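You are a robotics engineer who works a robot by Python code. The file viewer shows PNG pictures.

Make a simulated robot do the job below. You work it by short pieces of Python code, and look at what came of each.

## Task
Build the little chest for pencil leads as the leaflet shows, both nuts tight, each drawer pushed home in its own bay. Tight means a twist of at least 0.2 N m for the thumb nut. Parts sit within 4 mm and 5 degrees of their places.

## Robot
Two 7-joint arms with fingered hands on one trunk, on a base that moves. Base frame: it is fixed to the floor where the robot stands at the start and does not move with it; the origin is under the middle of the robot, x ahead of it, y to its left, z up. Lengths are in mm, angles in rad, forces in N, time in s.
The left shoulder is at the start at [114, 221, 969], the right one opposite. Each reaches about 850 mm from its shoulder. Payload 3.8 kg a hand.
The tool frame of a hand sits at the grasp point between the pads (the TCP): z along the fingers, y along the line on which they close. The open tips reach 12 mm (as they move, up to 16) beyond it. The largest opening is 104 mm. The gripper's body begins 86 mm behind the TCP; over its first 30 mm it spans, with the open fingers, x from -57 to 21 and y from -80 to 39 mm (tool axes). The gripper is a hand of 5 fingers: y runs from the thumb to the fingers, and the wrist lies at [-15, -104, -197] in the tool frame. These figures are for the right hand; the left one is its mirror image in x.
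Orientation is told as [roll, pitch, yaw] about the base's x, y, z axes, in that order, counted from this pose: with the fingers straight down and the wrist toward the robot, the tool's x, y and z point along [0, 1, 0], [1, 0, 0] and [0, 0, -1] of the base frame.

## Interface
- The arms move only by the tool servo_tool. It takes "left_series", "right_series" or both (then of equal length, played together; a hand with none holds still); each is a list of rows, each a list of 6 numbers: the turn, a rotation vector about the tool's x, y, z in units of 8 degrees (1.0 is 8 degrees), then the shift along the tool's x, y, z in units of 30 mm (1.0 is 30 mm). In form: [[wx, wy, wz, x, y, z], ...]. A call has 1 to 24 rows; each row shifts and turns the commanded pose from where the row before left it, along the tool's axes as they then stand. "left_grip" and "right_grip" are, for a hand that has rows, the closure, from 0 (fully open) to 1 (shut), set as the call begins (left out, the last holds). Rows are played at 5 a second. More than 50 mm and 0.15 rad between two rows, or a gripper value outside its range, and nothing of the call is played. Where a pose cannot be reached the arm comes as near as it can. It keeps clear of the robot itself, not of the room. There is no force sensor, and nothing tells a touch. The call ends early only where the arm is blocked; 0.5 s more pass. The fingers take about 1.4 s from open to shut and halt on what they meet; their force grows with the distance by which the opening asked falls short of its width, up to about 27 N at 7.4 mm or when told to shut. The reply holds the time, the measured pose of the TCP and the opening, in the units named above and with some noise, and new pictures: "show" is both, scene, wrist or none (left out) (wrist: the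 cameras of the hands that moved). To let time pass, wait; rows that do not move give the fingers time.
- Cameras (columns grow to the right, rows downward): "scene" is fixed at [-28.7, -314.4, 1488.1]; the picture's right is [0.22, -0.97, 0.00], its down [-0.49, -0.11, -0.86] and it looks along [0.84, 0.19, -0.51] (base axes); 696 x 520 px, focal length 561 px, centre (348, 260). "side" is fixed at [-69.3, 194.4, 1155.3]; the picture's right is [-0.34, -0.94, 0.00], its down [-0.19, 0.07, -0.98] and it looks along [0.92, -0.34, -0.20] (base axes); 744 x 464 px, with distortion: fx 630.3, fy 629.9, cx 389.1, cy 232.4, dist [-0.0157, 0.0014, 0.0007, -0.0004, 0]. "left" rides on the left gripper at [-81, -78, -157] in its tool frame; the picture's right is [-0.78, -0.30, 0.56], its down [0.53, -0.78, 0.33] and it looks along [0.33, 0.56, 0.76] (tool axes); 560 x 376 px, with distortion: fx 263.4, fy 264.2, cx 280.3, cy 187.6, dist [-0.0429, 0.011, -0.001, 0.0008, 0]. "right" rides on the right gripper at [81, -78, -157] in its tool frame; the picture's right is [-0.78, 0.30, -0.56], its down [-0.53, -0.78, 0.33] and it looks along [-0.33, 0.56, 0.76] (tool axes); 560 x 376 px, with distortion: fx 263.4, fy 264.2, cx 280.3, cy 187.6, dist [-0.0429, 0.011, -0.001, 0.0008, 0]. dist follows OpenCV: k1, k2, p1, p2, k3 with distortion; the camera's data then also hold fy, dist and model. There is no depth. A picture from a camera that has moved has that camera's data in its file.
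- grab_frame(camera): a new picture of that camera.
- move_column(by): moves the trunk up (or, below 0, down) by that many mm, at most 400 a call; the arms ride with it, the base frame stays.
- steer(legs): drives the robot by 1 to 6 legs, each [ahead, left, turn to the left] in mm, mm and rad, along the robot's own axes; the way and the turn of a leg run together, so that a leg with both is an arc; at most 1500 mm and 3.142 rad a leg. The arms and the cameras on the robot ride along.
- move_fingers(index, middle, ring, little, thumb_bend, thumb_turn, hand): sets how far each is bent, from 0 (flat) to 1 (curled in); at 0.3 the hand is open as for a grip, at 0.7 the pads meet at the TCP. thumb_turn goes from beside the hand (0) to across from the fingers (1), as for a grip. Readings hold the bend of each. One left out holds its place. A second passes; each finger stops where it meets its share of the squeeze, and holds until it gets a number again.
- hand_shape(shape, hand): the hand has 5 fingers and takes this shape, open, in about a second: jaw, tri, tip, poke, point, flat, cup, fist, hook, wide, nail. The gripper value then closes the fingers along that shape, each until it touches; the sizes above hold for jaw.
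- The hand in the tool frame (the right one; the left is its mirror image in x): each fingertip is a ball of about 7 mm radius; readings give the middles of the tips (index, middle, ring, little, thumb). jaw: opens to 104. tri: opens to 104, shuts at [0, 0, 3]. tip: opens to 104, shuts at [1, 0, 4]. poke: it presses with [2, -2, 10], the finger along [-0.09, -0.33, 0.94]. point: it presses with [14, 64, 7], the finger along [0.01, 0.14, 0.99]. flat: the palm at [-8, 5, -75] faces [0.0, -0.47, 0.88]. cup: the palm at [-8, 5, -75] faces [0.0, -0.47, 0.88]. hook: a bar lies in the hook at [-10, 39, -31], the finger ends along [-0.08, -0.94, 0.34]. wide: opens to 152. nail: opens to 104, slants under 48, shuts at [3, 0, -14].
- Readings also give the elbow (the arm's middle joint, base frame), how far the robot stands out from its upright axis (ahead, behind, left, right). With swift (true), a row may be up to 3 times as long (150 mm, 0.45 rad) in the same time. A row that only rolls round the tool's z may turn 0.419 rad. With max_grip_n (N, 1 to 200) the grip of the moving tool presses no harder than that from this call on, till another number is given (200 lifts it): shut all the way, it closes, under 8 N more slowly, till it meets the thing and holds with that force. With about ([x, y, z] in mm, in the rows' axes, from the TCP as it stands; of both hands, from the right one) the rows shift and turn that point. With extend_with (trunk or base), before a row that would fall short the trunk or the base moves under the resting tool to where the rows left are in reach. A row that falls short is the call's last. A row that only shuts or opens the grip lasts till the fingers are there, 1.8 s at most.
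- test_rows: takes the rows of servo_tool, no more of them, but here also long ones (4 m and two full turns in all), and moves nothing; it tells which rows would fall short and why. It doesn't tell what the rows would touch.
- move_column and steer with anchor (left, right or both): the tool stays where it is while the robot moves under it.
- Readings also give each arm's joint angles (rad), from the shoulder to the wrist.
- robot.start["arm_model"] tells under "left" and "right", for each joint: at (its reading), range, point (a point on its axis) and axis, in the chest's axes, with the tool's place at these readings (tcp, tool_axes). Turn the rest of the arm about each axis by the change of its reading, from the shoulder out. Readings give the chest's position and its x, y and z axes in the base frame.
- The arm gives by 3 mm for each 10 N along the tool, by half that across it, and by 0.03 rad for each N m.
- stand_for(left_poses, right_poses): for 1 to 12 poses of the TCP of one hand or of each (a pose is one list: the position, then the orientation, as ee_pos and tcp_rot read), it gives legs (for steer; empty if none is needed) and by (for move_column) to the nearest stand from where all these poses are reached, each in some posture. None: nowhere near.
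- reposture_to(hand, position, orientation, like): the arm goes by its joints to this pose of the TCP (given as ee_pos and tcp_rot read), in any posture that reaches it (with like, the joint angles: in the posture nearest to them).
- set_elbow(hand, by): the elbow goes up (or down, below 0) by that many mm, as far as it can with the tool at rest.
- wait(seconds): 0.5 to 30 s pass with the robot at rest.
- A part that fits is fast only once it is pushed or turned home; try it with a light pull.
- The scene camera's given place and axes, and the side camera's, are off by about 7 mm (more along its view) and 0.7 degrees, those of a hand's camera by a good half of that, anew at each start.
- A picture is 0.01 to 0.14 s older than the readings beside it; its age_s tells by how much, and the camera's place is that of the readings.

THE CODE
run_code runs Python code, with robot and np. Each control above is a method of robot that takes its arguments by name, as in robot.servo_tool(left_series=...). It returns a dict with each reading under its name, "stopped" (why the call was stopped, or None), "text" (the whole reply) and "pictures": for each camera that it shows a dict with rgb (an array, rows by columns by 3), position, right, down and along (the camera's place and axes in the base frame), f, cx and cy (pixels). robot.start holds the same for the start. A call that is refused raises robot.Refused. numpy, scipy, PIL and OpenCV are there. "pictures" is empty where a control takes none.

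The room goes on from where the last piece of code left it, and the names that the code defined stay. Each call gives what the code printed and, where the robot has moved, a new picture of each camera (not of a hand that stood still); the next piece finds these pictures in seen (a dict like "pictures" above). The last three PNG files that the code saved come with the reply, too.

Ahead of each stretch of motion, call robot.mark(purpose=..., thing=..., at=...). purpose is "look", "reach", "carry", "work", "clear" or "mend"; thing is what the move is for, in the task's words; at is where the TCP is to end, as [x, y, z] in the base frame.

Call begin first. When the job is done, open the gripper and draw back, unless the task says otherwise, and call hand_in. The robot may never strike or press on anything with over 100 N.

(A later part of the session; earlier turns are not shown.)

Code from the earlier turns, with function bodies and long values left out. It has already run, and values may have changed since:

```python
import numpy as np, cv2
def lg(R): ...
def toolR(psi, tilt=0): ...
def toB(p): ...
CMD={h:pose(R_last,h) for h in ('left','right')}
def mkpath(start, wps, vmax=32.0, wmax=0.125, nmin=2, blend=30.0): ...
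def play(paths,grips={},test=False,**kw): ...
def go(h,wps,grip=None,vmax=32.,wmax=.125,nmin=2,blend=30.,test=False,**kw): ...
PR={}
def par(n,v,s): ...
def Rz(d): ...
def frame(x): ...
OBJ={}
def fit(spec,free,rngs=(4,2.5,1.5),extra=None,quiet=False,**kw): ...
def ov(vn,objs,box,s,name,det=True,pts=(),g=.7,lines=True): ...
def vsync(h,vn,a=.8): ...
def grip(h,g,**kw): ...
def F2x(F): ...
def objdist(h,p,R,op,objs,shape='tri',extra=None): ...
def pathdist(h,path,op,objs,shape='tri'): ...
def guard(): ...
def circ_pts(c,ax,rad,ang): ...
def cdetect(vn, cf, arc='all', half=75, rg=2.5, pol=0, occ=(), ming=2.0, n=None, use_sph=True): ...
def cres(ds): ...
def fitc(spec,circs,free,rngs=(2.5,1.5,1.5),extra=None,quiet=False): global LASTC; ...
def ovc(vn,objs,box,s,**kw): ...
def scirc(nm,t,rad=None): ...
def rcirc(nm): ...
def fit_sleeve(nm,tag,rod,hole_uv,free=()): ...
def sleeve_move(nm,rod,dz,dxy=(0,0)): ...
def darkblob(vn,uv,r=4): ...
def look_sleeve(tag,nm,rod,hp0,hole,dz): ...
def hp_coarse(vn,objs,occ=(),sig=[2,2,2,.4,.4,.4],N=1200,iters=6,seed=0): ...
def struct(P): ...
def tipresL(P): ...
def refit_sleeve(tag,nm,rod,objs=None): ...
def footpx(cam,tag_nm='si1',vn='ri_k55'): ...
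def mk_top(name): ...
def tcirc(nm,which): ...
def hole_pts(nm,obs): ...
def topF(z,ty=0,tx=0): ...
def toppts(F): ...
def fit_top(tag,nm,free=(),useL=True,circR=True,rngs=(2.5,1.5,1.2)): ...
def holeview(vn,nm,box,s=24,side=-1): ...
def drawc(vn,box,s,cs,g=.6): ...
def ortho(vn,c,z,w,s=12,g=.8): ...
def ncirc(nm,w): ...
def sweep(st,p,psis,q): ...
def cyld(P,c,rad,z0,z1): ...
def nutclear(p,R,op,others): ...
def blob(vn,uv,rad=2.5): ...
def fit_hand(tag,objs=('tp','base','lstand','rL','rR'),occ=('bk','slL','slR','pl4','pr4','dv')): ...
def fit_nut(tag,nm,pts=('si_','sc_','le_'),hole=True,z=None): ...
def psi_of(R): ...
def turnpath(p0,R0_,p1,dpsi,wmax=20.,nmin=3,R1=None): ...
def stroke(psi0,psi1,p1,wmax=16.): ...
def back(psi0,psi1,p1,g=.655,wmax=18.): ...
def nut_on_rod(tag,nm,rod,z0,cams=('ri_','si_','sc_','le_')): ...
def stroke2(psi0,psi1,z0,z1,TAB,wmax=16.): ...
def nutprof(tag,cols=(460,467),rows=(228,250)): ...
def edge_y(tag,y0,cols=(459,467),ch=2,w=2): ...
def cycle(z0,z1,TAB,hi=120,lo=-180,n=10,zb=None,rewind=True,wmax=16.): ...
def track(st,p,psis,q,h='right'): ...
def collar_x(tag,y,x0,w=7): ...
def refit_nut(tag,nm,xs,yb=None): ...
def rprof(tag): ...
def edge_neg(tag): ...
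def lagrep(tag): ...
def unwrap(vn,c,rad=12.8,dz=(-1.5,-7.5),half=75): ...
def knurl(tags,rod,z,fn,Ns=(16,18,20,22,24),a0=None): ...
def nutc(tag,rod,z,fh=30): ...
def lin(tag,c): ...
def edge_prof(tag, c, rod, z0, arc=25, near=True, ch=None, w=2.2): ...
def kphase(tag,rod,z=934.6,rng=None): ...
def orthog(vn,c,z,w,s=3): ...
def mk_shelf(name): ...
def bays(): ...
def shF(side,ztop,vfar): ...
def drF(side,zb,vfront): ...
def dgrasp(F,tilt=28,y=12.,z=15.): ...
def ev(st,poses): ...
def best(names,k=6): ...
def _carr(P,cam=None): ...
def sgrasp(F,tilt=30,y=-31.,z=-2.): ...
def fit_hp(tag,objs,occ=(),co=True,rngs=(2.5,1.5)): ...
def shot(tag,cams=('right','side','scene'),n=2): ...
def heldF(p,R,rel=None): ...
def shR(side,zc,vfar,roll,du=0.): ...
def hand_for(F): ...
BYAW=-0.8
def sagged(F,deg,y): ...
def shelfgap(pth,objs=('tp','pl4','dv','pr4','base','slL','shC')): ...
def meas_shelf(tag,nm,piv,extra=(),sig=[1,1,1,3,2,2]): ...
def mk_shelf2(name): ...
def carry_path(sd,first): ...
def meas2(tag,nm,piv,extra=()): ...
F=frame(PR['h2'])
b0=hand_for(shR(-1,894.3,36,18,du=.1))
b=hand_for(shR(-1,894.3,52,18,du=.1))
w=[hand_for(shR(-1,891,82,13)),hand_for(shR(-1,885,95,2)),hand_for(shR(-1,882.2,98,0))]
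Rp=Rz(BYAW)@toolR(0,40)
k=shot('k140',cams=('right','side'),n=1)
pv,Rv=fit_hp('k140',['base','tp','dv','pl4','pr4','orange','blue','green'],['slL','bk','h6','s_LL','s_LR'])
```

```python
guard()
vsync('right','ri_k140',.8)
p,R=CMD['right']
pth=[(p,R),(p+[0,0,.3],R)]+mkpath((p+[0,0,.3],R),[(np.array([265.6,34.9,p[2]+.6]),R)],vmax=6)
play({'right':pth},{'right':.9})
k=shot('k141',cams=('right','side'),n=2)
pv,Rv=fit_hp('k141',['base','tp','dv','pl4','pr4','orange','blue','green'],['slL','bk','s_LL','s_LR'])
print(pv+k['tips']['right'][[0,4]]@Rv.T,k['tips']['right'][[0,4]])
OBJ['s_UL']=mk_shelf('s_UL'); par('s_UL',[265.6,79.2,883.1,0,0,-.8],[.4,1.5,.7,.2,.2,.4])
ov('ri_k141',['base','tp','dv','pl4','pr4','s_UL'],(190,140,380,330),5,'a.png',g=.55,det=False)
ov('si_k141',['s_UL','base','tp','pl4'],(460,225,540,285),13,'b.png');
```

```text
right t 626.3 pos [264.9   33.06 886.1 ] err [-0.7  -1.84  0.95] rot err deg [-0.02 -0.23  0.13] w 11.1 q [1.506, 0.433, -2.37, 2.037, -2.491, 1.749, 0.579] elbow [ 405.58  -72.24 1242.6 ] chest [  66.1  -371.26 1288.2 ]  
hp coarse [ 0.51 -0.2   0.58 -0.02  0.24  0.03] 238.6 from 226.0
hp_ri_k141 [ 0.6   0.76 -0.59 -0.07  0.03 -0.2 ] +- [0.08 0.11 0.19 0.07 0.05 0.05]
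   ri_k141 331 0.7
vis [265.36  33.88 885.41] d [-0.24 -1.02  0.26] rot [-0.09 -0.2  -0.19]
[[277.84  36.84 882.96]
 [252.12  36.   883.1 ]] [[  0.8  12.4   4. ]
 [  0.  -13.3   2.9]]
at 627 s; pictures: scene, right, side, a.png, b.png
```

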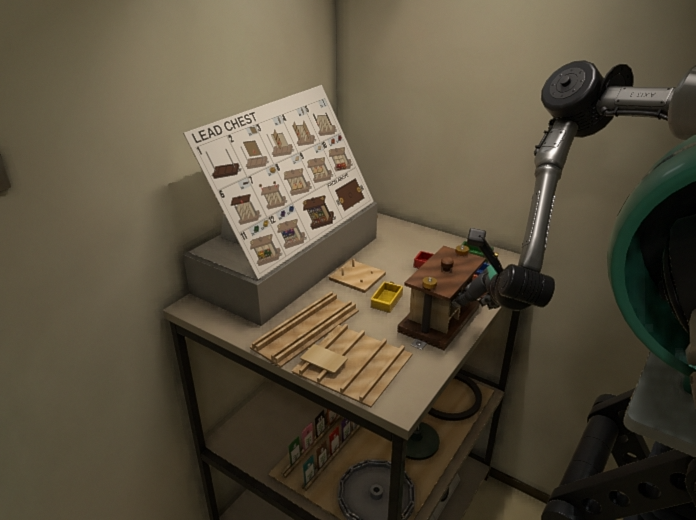

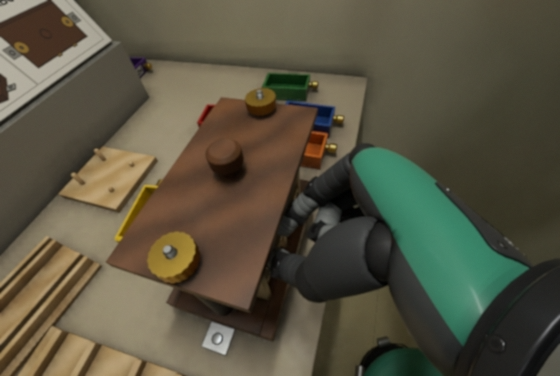

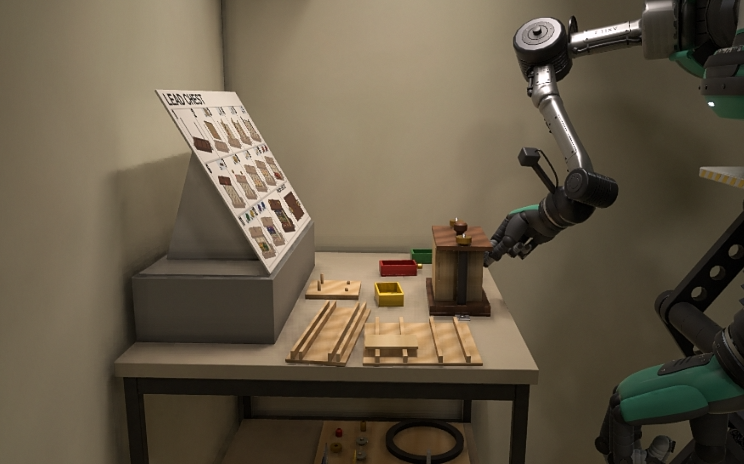

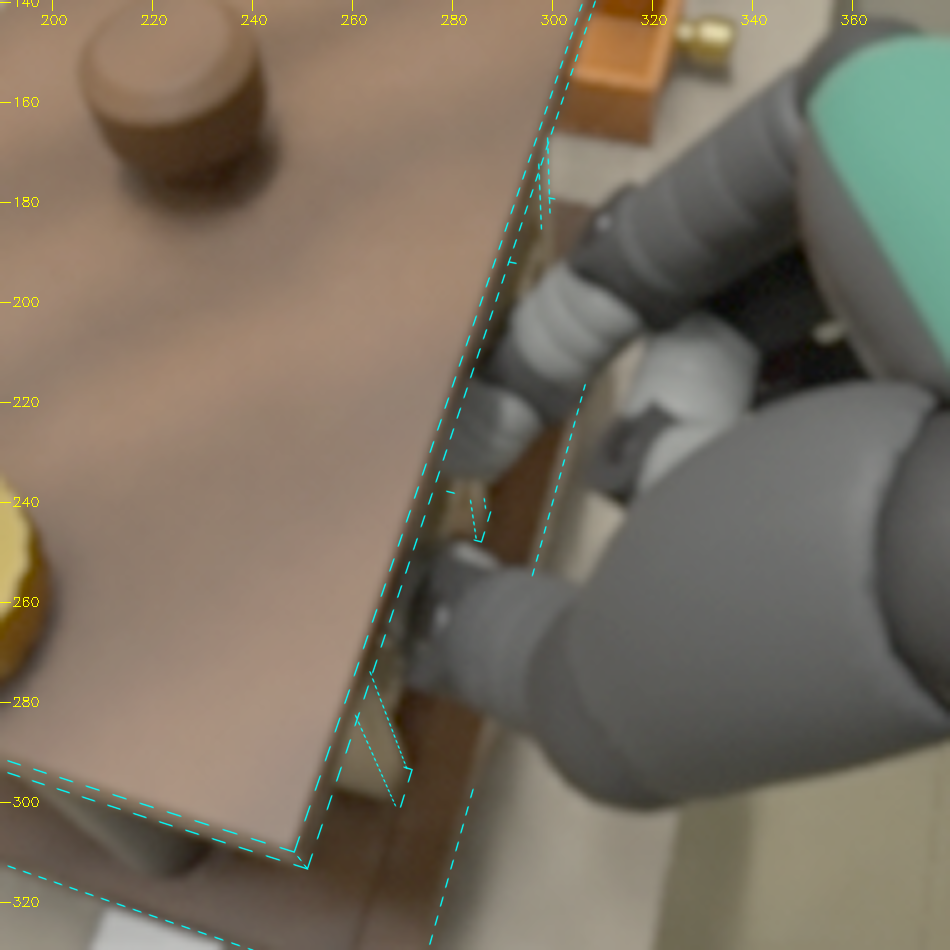

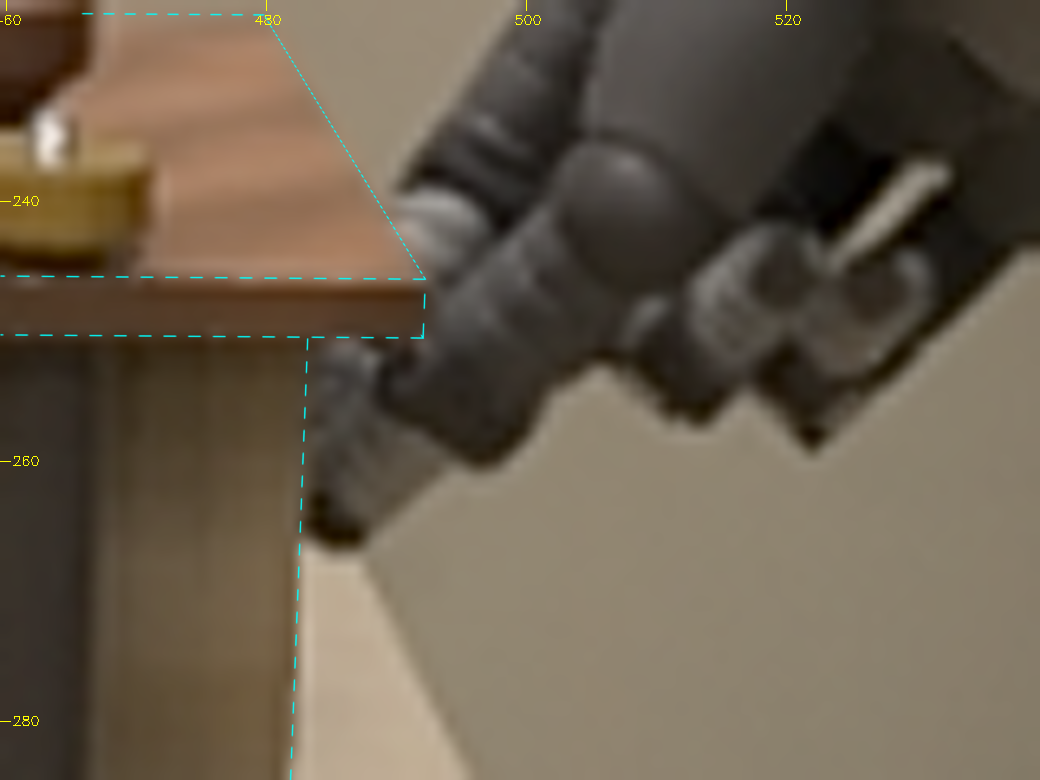

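```python
guard()
p,R=CMD['right']
gD=sgrasp(frame(PR['shD']),y=-31.3); hov=(gD[0]+[0,0,16],gD[1])
w0=(p+[-12,-32,0],R)
robot.mark(purpose='clear',thing='first upper shelf',at=toB(w0[0]))
go('right',[w0],vmax=16)
k=shot('k142',cams=('right',),n=1)
pv,Rv=fit_hp('k142',['base','tp','dv','pl4','pr4','orange','blue','green'],['slL','bk','s_LL','s_LR','s_UL'])
ov('ri_k142',['base','tp','dv','pl4','pr4','s_LL','s_LR','s_UL'],(140,140,330,330),5,'a.png',g=.5,det=False)
pth=mkpath(w0,[(np.array([170,-6,880.]),gD[1]),(np.array([90,70,864.]),gD[1]),(np.array([53,145,852.]),gD[1]),hov],vmax=30,blend=35)
print(gD[0],pathdist('right',pth+[gD],53,['tp','pl4','dv','base','shD','carr','yellow'],'tip'))
play({'right':pth+[gD]},test=True);
```

```text
right t 628.5 pos [253.06   2.48 885.6 ] err [-0.54 -0.42  0.45] rot err deg [ 0.1  -0.23  0.13] w 11.1 q [1.464, 0.405, -2.365, 2.096, -2.489, 1.829, 0.653] elbow [ 394.72  -75.44 1230.7 ] chest [  65.19 -370.53 1289.  ]  
hp coarse [ 0.89  0.51  0.04 -0.08  0.16 -0.17] 246.4 from 236.3
hp_ri_k142 [ 0.6   0.93 -0.19 -0.09  0.11 -0.3 ] +- [0.11 0.11 0.2  0.06 0.05 0.05]
   ri_k142 442 0.74
vis [253.59   3.44 885.41] d [-0.01  0.54  0.26] rot [ 0.01 -0.12 -0.17]
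[ 51.72 162.98 821.03] {'tp': (28.9, 4), 'pl4': (33.6, 1), 'dv': (32.3, 0), 'base': (54.1, 3), 'shD': (4.0, 12), 'carr': (2.5, 12), 'yellow': (157.1, 12), 'chest': (17.4, 3), 'table': (10.3, 12)}
every row is in reach
right fingertips at the last pose, as now bent (base frame): [[721.0, -136.0, 817.0], [696.0, -162.0, 857.0], [686.0, -179.0, 855.0], [680.0, -191.0, 855.0], [697.0, -129.0, 817.0]]
at 629 s; pictures: scene, right, side, a.png
```

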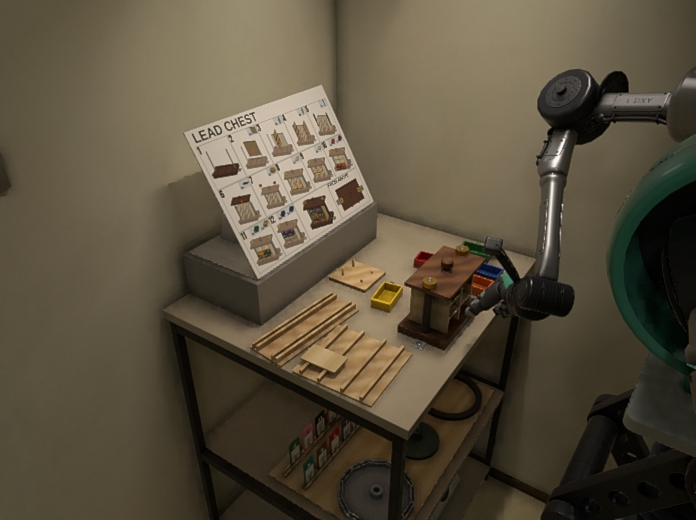

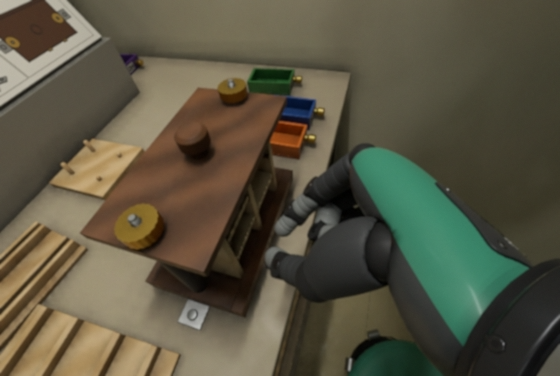

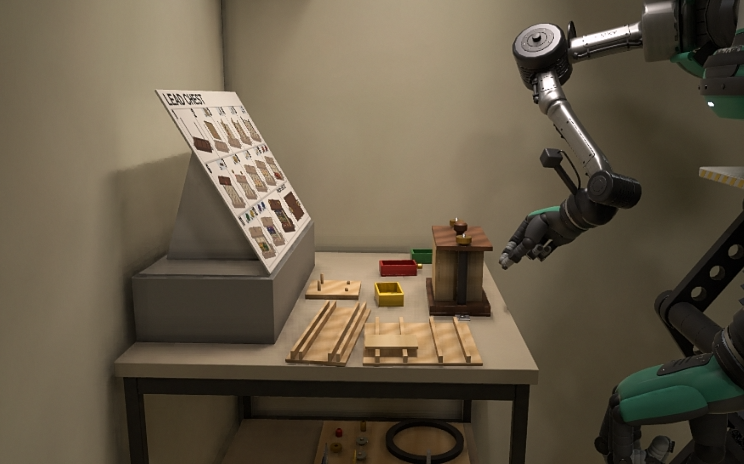

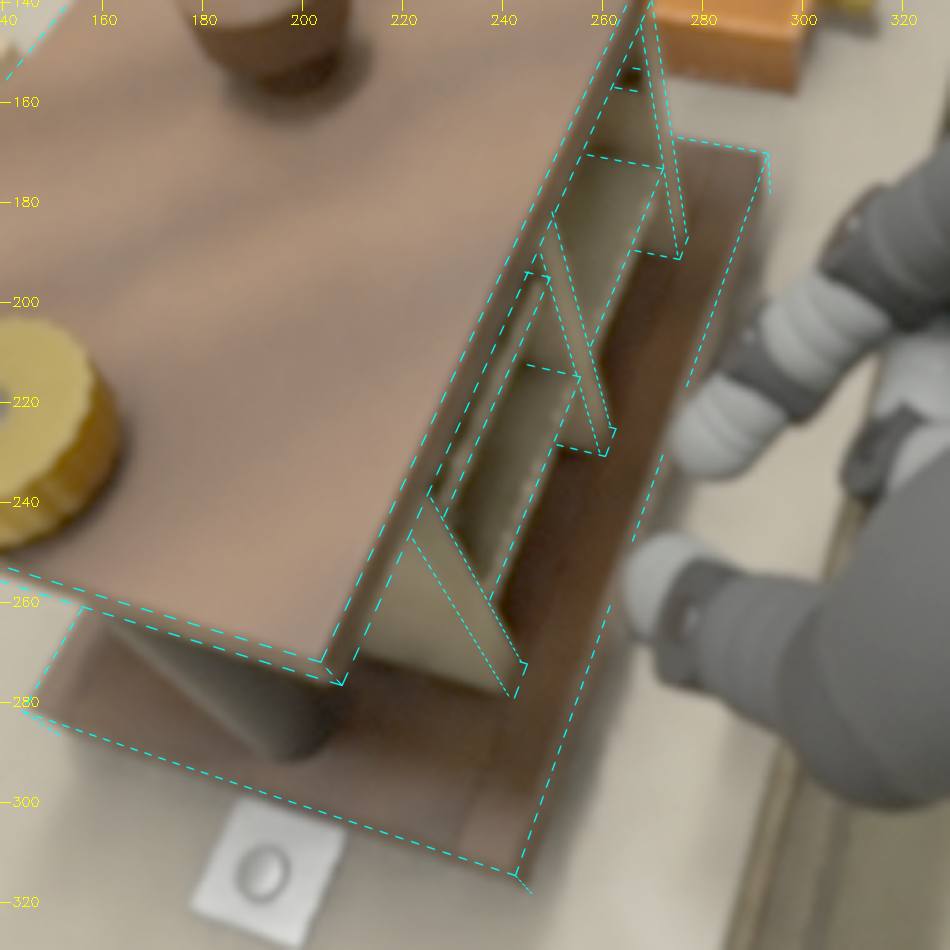

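```python
guard()
robot.mark(purpose='reach',thing='second upper shelf',at=toB(gD[0]))
play({'right':pth},{'right':.48})
k=shot('k143',cams=('right','side'))
pv,Rv=fit_hp('k143',['shD','carr','yellow'],[])
F=frame(PR['shD']); tips=pv+k['tips']['right'][[0,4]]@Rv.T
print((tips-F[0])@F[1])
ov('ri_k143',['shD','carr'],(130,130,350,330),5,'a.png')
ov('si_k143',['shD','carr'],(350,280,470,370),8,'b.png');
```

```text
right t 631.8 pos [ 49.45 162.72 836.4 ] err [-2.27 -0.26 -0.63] rot err deg [-0.01 -0.29 -0.02] w 52.5 q [1.072, -0.229, -1.822, 0.819, -2.564, 1.623, -0.145] elbow [ 204.95 -101.56 1140.6 ] chest [  65.  -370.6 1288.8]  
hp coarse [ 1.42  0.62  1.17  0.02 -0.04 -0.16] 138.4 from 112.9
hp_ri_k143 [ 1.22  0.6   1.19  0.05 -0.07 -0.15] +- [0.13 0.11 0.35 0.14 0.07 0.04]
   ri_k143 276 0.44
vis [ 50.82 163.32 837.84] d [-0.89  0.34  0.81] rot [ 0.16 -0.36  0.  ]
[[ 33.44 -30.61  14.51]
 [-35.67 -30.71  14.83]]
at 633 s; pictures: scene, right, side, a.png, b.png
```

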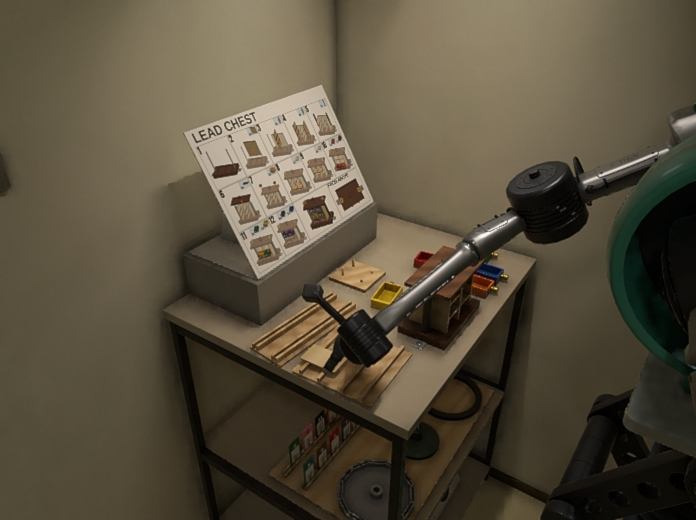

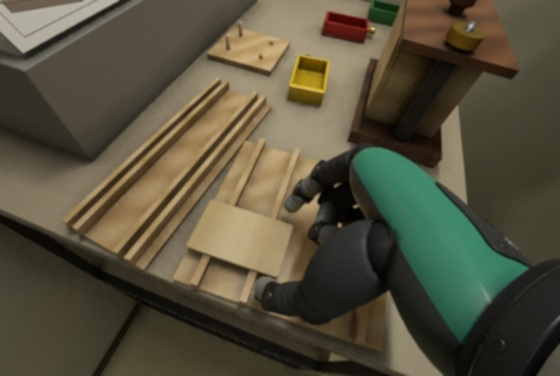

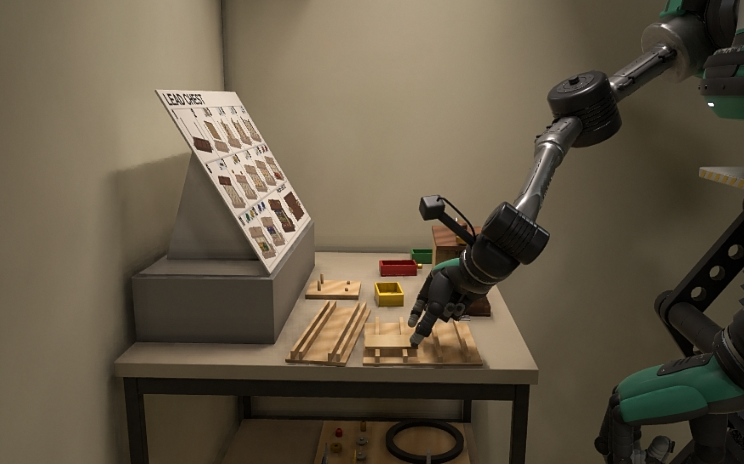

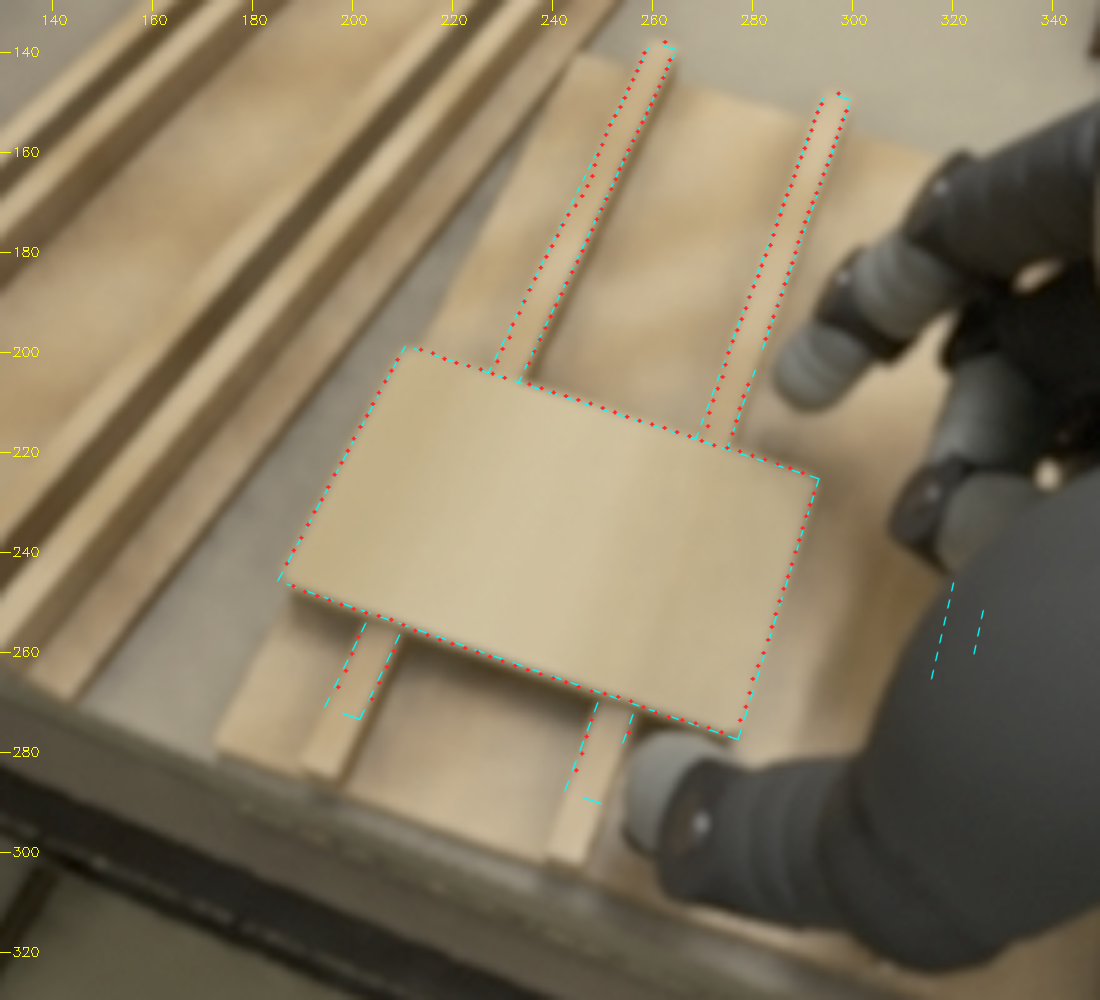

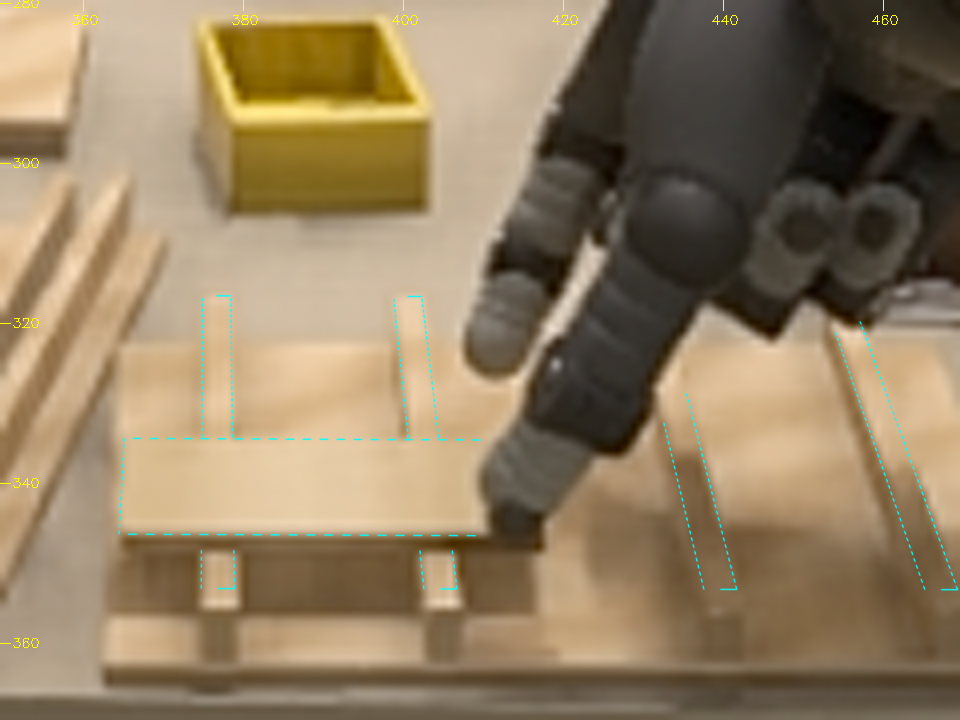

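```python
guard()
vsync('right','ri_k143',.85)
go('right',[(gD[0]+[.3,0,.4],gD[1])],vmax=10)
grip('right',1.0,max_grip_n=8)
k=shot('k144',cams=('right','side'),n=1)
pv,Rv=fit_hp('k144',['carr','yellow','base','tp'],['shD','pl4','slL'])
par('h1',PR['shD'],[2,2,2,3,3,3])
fit({'ri_k144':(['h1'],[]),'si_k144':(['h1'],[])},['h1'],rngs=(3,2,1.5))
F=frame(PR['h1']); tips=pv+k['tips']['right'][[0,4]]@Rv.T
print((tips-F[0])@F[1])
ov('ri_k144',['h1','carr'],(150,150,350,330),5,'a.png');
vsync('right','ri_k144',.8)
Fh=sagged(frame(PR['h1']),5.,-31.5); REL=(Rv.T@(Fh[0]-pv),Rv.T@Fh[1])
pth,a,c=carry_path(1,lambda p,R,R1:[(p+[0,-3,26],R),(np.array([85,65,874.]),R1)])
```

```text
right t 633.4 pos [ 52.93 163.38 820.1 ] err [ 0.92  0.4  -1.33] rot err deg [-0.13 -0.01  0.04] w 52.5 q [1.044, -0.246, -1.836, 0.761, -2.571, 1.58, -0.145] elbow [ 199.97 -106.52 1135.4 ] chest [  65.  -370.6 1288.8]  
grip 40.7 [  0.1  26.9   4.8  -7.9  -3.2 -51.7   0.7 -29.    3.1] 
hp coarse [-0.19 -0.85  1.1  -0.06 -0.05 -0.16] 175.4 from 138.6
hp_ri_k144 [-0.1  -0.88  1.26 -0.08 -0.02 -0.16] +- [0.23 0.09 0.21 0.06 0.06 0.03]
   ri_k144 340 0.6
vis [ 52.71 162.56 820.96] d [ 0.69 -0.42 -0.46] rot [-0.27  0.03 -0.12]
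h1 [ 50.74 196.27 820.02  -0.44  -0.16   1.74] +- [0.11 0.1  0.17 0.42 0.32 0.27]
   ri_k144 104 0.37   si_k144 34 0.42
[[ 27.84 -31.45  -3.52]
 [-28.05 -31.38  -1.55]]
21 [317.38 -39.09 895.58] {'tp': (12.5, 20), 'pl4': (23.0, 16), 'dv': (10.0, 20), 'pr4': (9.5, 20), 'base': (66.9, 20), 'slL': (49.2, 12)} {'tp': (54.3, 8), 'pl4': (79.9, 11), 'dv': (72.2, 20), 'base': (82.7, 10), 'table': (20.2, 0), 'chest': (52.8, 9)}
every row is in reach
right fingertips at the last pose, as now bent (base frame): [[912.0, -424.0, 882.0], [883.0, -457.0, 933.0], [872.0, -472.0, 931.0], [867.0, -483.0, 929.0], [863.0, -405.0, 900.0]]
every row is in reach
right fingertips at the last pose, as now bent (base frame): [[938.0, -361.0, 879.0], [895.0, -388.0, 923.0], [884.0, -404.0, 920.0], [880.0, -415.0, 917.0], [886.0, -341.0, 880.0]]
at 635 s; pictures: scene, right, side, a.png
```

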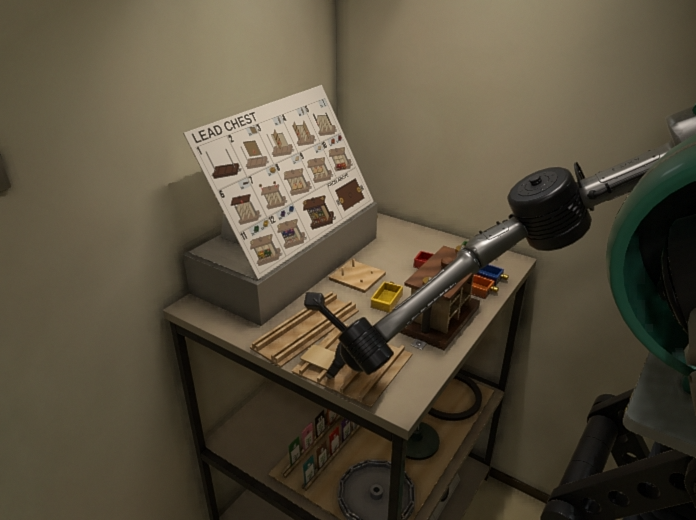

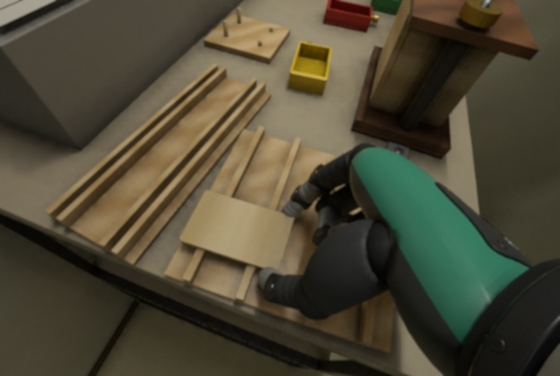

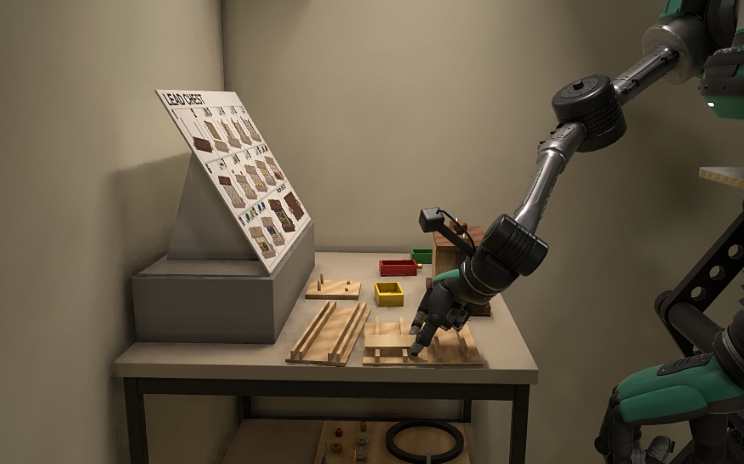

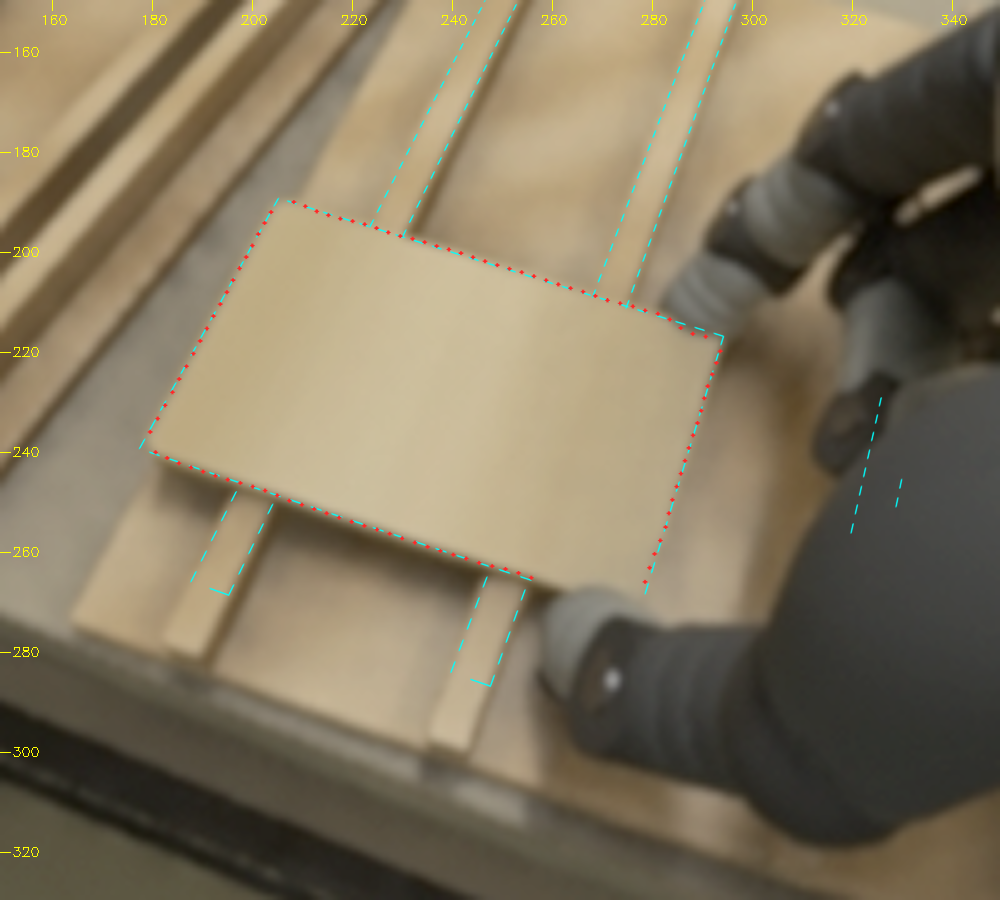

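```python
guard()
robot.mark(purpose='carry',thing='second upper shelf',at=toB(c[0]))
play({'right':pth})
pv,Rv=meas2('k145','h2',-31.5,['s_LL','s_LR','s_UL'])
```

```text
right t 639.9 pos [317.86 -39.48 893.6 ] err [ 0.48 -0.39 -1.98] rot err deg [ 0.14 -0.02  0.25] w 40.9 q [1.417, 1.082, -2.316, 2.395, -2.862, 1.501, 0.4] elbow [ 542.99 -201.61 1244.9 ] chest [  66.36 -371.38 1292.  ]  
hp coarse [-0.03  0.9   1.22 -0.31  0.19  0.09] 320.8 from 281.9
hp_ri_k145 [ 0.18  0.82  1.58 -0.42  0.26  0.16] +- [0.1  0.07 0.15 0.06 0.04 0.04]
   ri_k145 508 0.74
vis [318.08 -38.65 894.88] d [ 0.7   0.44 -0.7 ] rot [-0.28  0.07  0.24]
pred [317.37  -4.66 894.56  -0.29  18.07  -0.61]
coarse h2 [ 0.06 -0.26 -0.04 -1.95  0.   -0.2 ] 50.9 from 48.4
h2 [317.22  -4.82 893.65  -1.74  17.61   0.38] +- [0.08 0.11 0.49 0.59 0.34 0.23]
   ri_k145 96 0.91
tips [[ 27.3  -31.41  -3.77]
 [-28.58 -30.88  -1.34]]
[array([295.36,  32.22, 899.35]), array([294.45,  32.13, 896.49])]
[array([338.25,  32.3 , 885.73]), array([337.34,  32.2 , 882.87])]
at 641 s; pictures: scene, right, side, a.png, b.png
```

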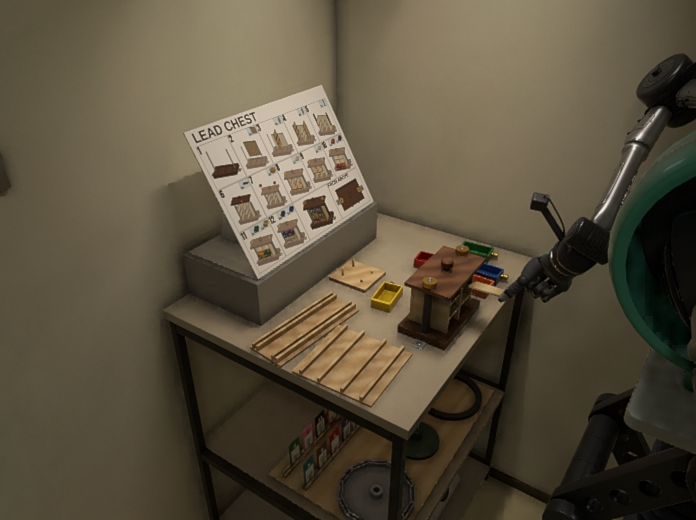

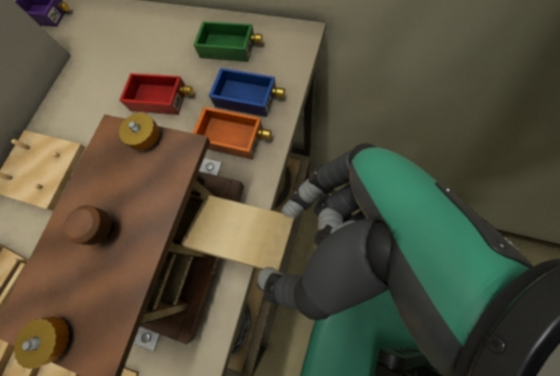

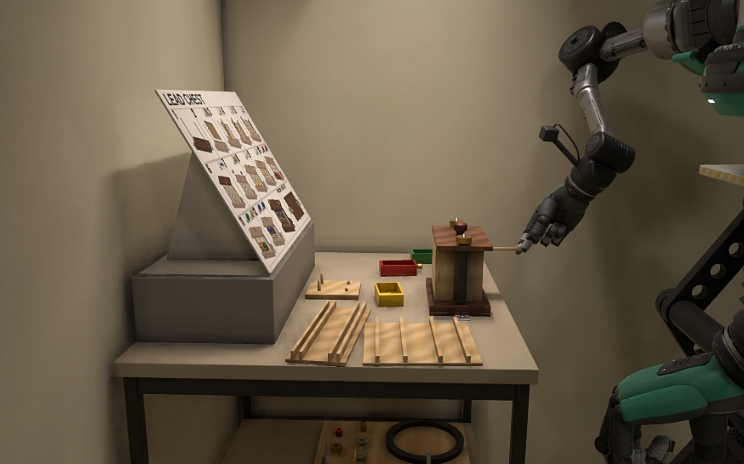

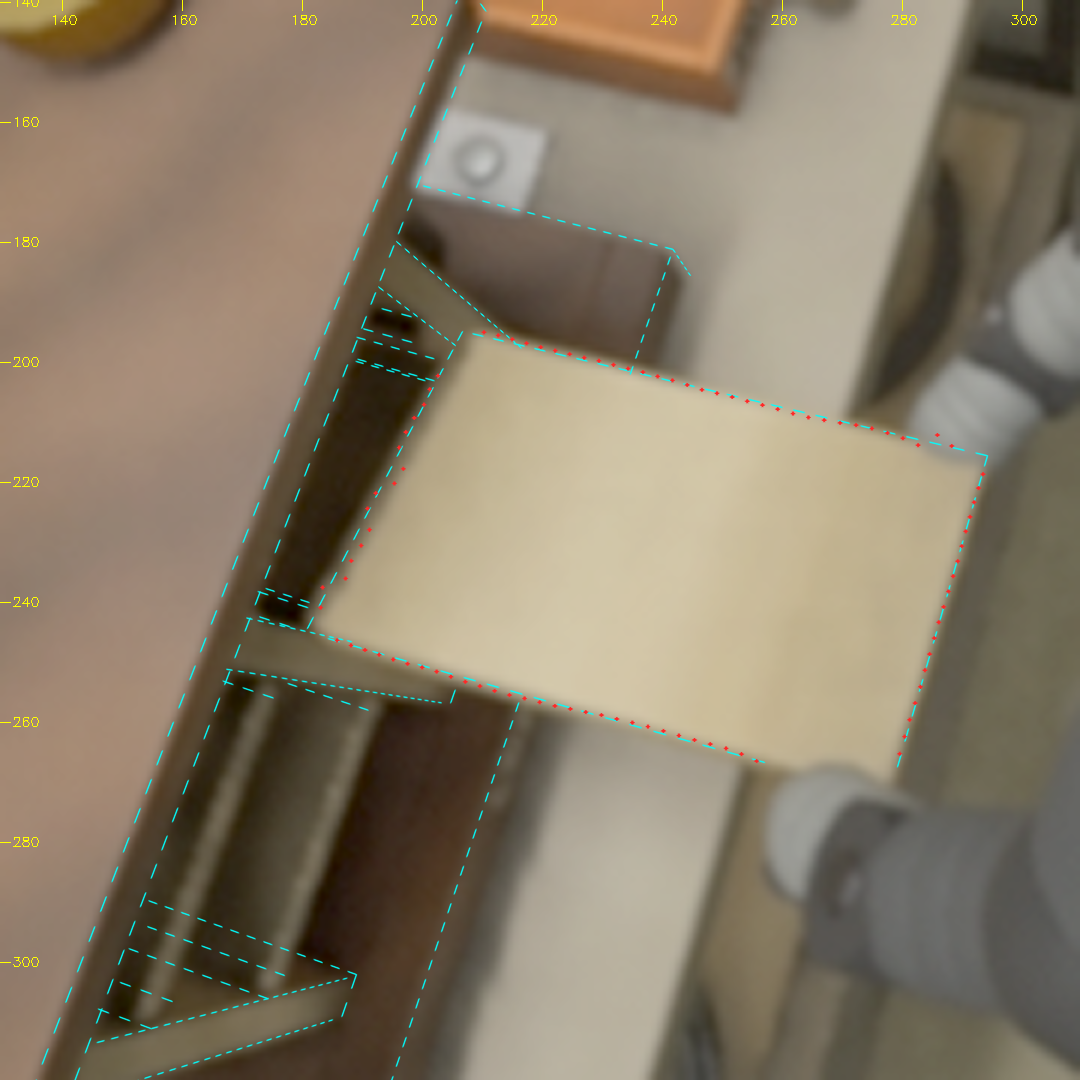

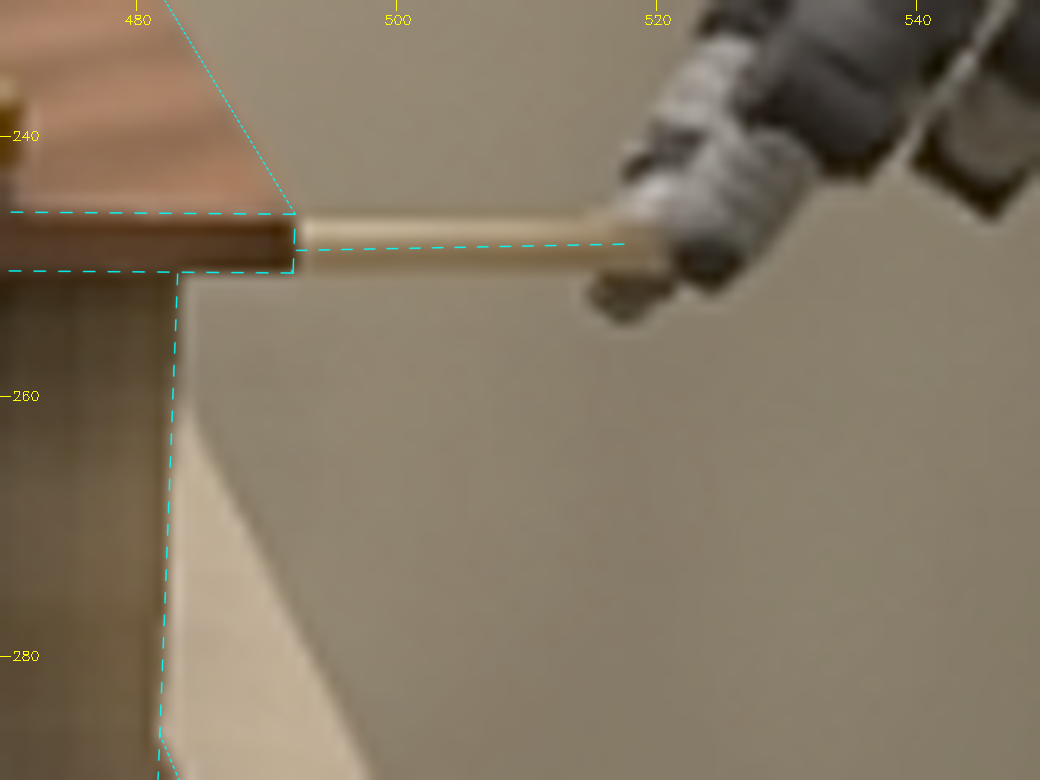

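```python
guard()
par('h2',F2x(sagged(heldF(pv,Rv),.4,-31.5)),[1.5,1.5,.5,.3,.4,.8]); print(PR['h2'])
fit({'ri_k145':(['h2'],['tp'])},['h2'],rngs=(2,1.5))
x=PR['h2'].copy(); x[5]-=.25; F=frame(x)
for x in (-22.5,22.5): print([(F[0]+F[1]@[x,37.1,z]).round(2) for z in (0,-3)])
REL=(Rv.T@(F[0]-pv),Rv.T@F[1]); vsync('right','ri_k145',1.)
b0=hand_for(shR(1,894.3,36,18,du=0)); b=hand_for(shR(1,894.3,52,18,du=0)); print(b[0]-CMD['right'][0],np.degrees(lg(b[1]@CMD['right'][1].T)))
play({'right':[b0]+mkpath(b0,[b],vmax=6)})
k=shot('k146',n=1)
pv,Rv=fit_hp('k146',['base','tp','dv','pl4','pr4','orange','blue','green'],['slL','bk','h2','s_LL','s_LR','s_UL'])
OBJ['h3b']=mk_shelf2('h3b'); par('h3b',F2x(heldF(pv,Rv)),[1,1,.4,.5,.4,1]); print(PR['h3b'])
fit({'ri_k146':(['h3b'],['tp','dv','pr4'])},['h3b'],rngs=(2,1.5))
ov('ri_k146',['base','tp','dv','pl4','pr4','h3b'],(150,140,330,320),5,'a.png',g=.55);
```

```text
[317.31  -4.65 894.35  -0.67  18.07  -0.54]
h2 [317.18  -4.82 893.97  -0.9   17.82   0.33] +- [0.08 0.1  0.33 0.26 0.33 0.21]
   ri_k145 92 0.52
[array([295.62,  32.3 , 900.28]), array([294.7 ,  32.25, 897.43])]
[array([338.46,  32.25, 886.52]), array([337.54,  32.2 , 883.66])]
[-0.69 19.7   1.23] [ 0.89  0.18 -1.02]
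right t 642.4 pos [316.22 -18.53 894.5 ] err [-1.17  0.42 -1.61] rot err deg [ 0.37  0.22 -0.1 ] w 40.9 q [1.421, 1.056, -2.278, 2.347, -2.824, 1.478, 0.401] elbow [ 536.96 -194.9  1245.3 ] chest [  66.29 -371.19 1291.9 ]  
hp coarse [ 0.54 -0.29  0.77 -0.25  0.15  0.01] 309.1 from 304.0
hp_ri_k146 [ 0.8   0.07  0.48 -0.35  0.17  0.07] +- [0.1  0.07 0.14 0.06 0.04 0.04]
   ri_k146 490 0.64
vis [317.01 -18.46 895.03] d [-0.37  0.49 -1.07] rot [ 0.02  0.39 -0.03]
[316.73  15.39 894.67   0.02  18.39  -0.83]
h3b [316.6   15.5  894.88  -0.06  18.19  -0.85] +- [0.08 0.11 0.36 0.48 0.35 0.31]
   ri_k146 63 0.54
at 643 s; pictures: scene, right, side, a.png
```

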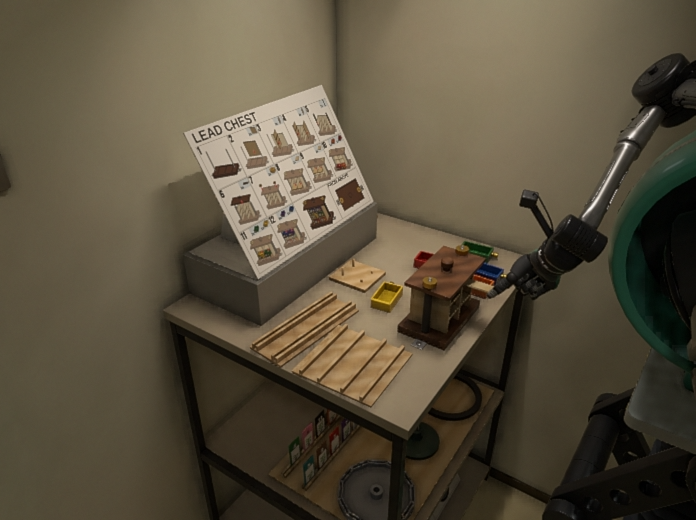

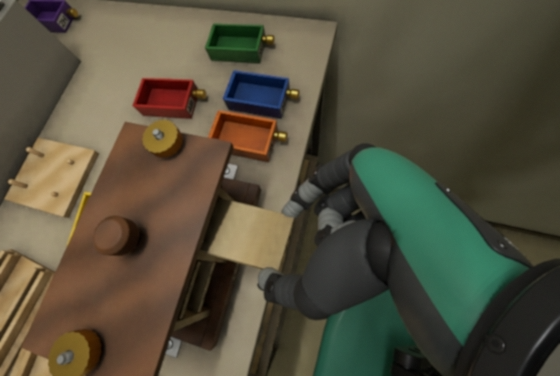

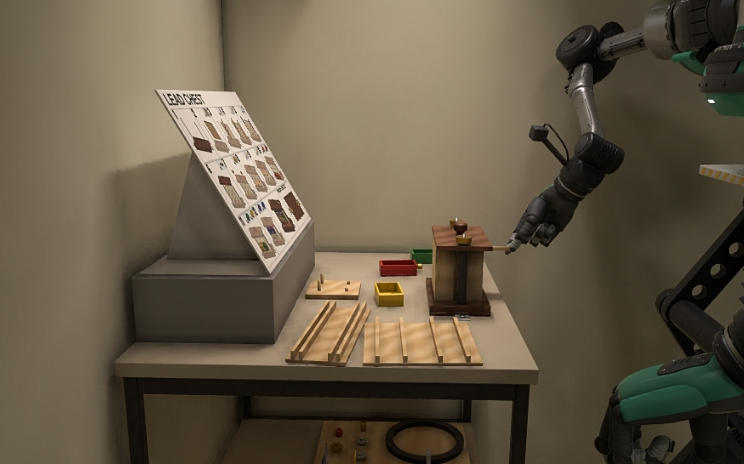

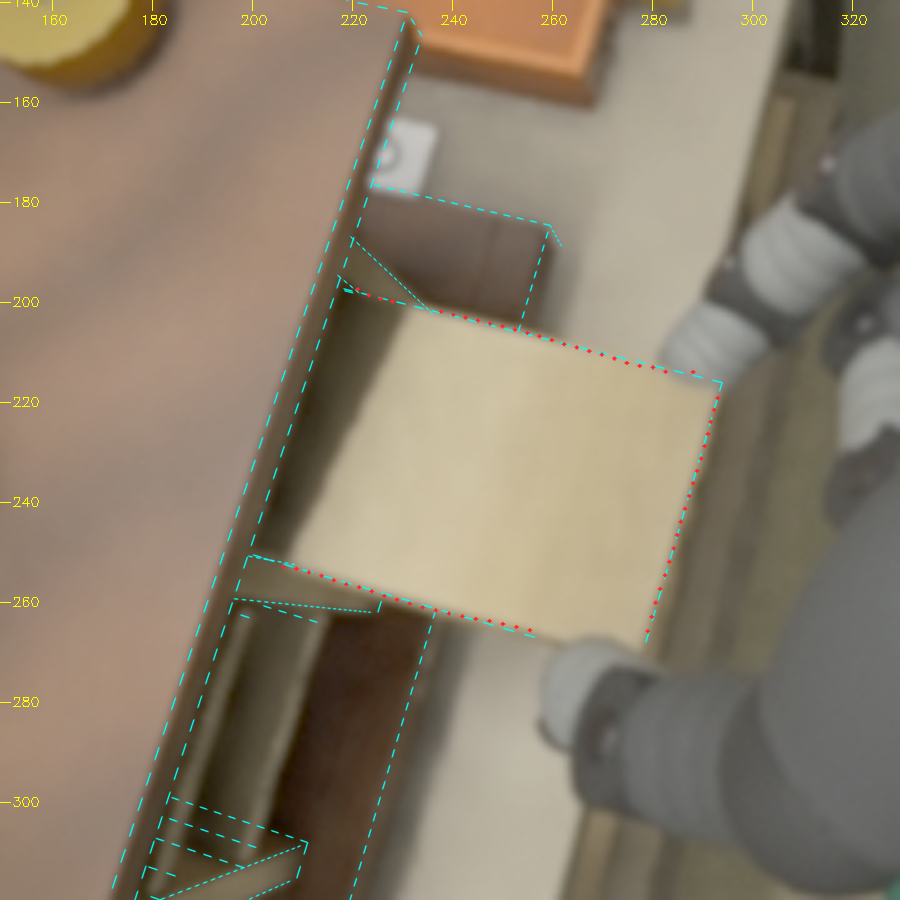

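```python
guard()
vsync('right','ri_k146',.8)
w=[hand_for(shR(1,891,82,13)),hand_for(shR(1,885,95,2)),hand_for(shR(1,882.2,98,0))]
print([objdist('right',*x,41,['tp'],'tip')['tp'] for x in w])
go('right',w,vmax=9,wmax=.06,blend=8)
k=shot('k147',cams=('right','side'))
pv,Rv=fit_hp('k147',['base','tp','dv','pl4','pr4','orange','blue','green'],['slL','bk','h3b','s_LL','s_LR','s_UL'])
OBJ['h6']=mk_shelf('h6'); par('h6',F2x(heldF(pv,Rv)),[1,1,1,2,2,2])
print(F2x(heldF(pv,Rv)),k['tips']['right'][[0,4]])
ov('ri_k147',['base','tp','dv','pl4','pr4','h6'],(170,120,360,310),5,'a.png',g=.55,det=False)
ov('si_k147',['h6','base','tp','pl4'],(460,225,540,285),13,'b.png');
```

```text
[17.644594119997663, 11.833303536407843, 10.718300107472844]
right t 645.0 pos [316.73  26.07 882.8 ] err [-0.68 -0.98 -1.5 ] rot err deg [ 0.29 -0.17 -0.37] w 40.5 q [1.365, 0.744, -2.213, 2.098, -2.688, 1.749, 0.34] elbow [ 477.7  -124.92 1223.2 ] chest [  66.29 -371.19 1291.9 ]  
hp coarse [ 0.4  -0.89  2.02 -0.09  0.24  0.12] 245.0 from 224.4
hp_ri_k147 [ 0.18 -0.26  1.37 -0.39  0.23  0.13] +- [0.1  0.09 0.15 0.08 0.05 0.05]
   ri_k147 279 0.57
vis [317.    25.85 884.37] d [-0.41 -1.21  0.07] rot [-0.1   0.06 -0.24]
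[317.    59.69 883.71  -0.1    0.06  -1.04] [[  0.1  26.9   4.8]
 [  0.7 -29.    3.1]]
at 646 s; pictures: scene, right, side, a.png, b.png
```

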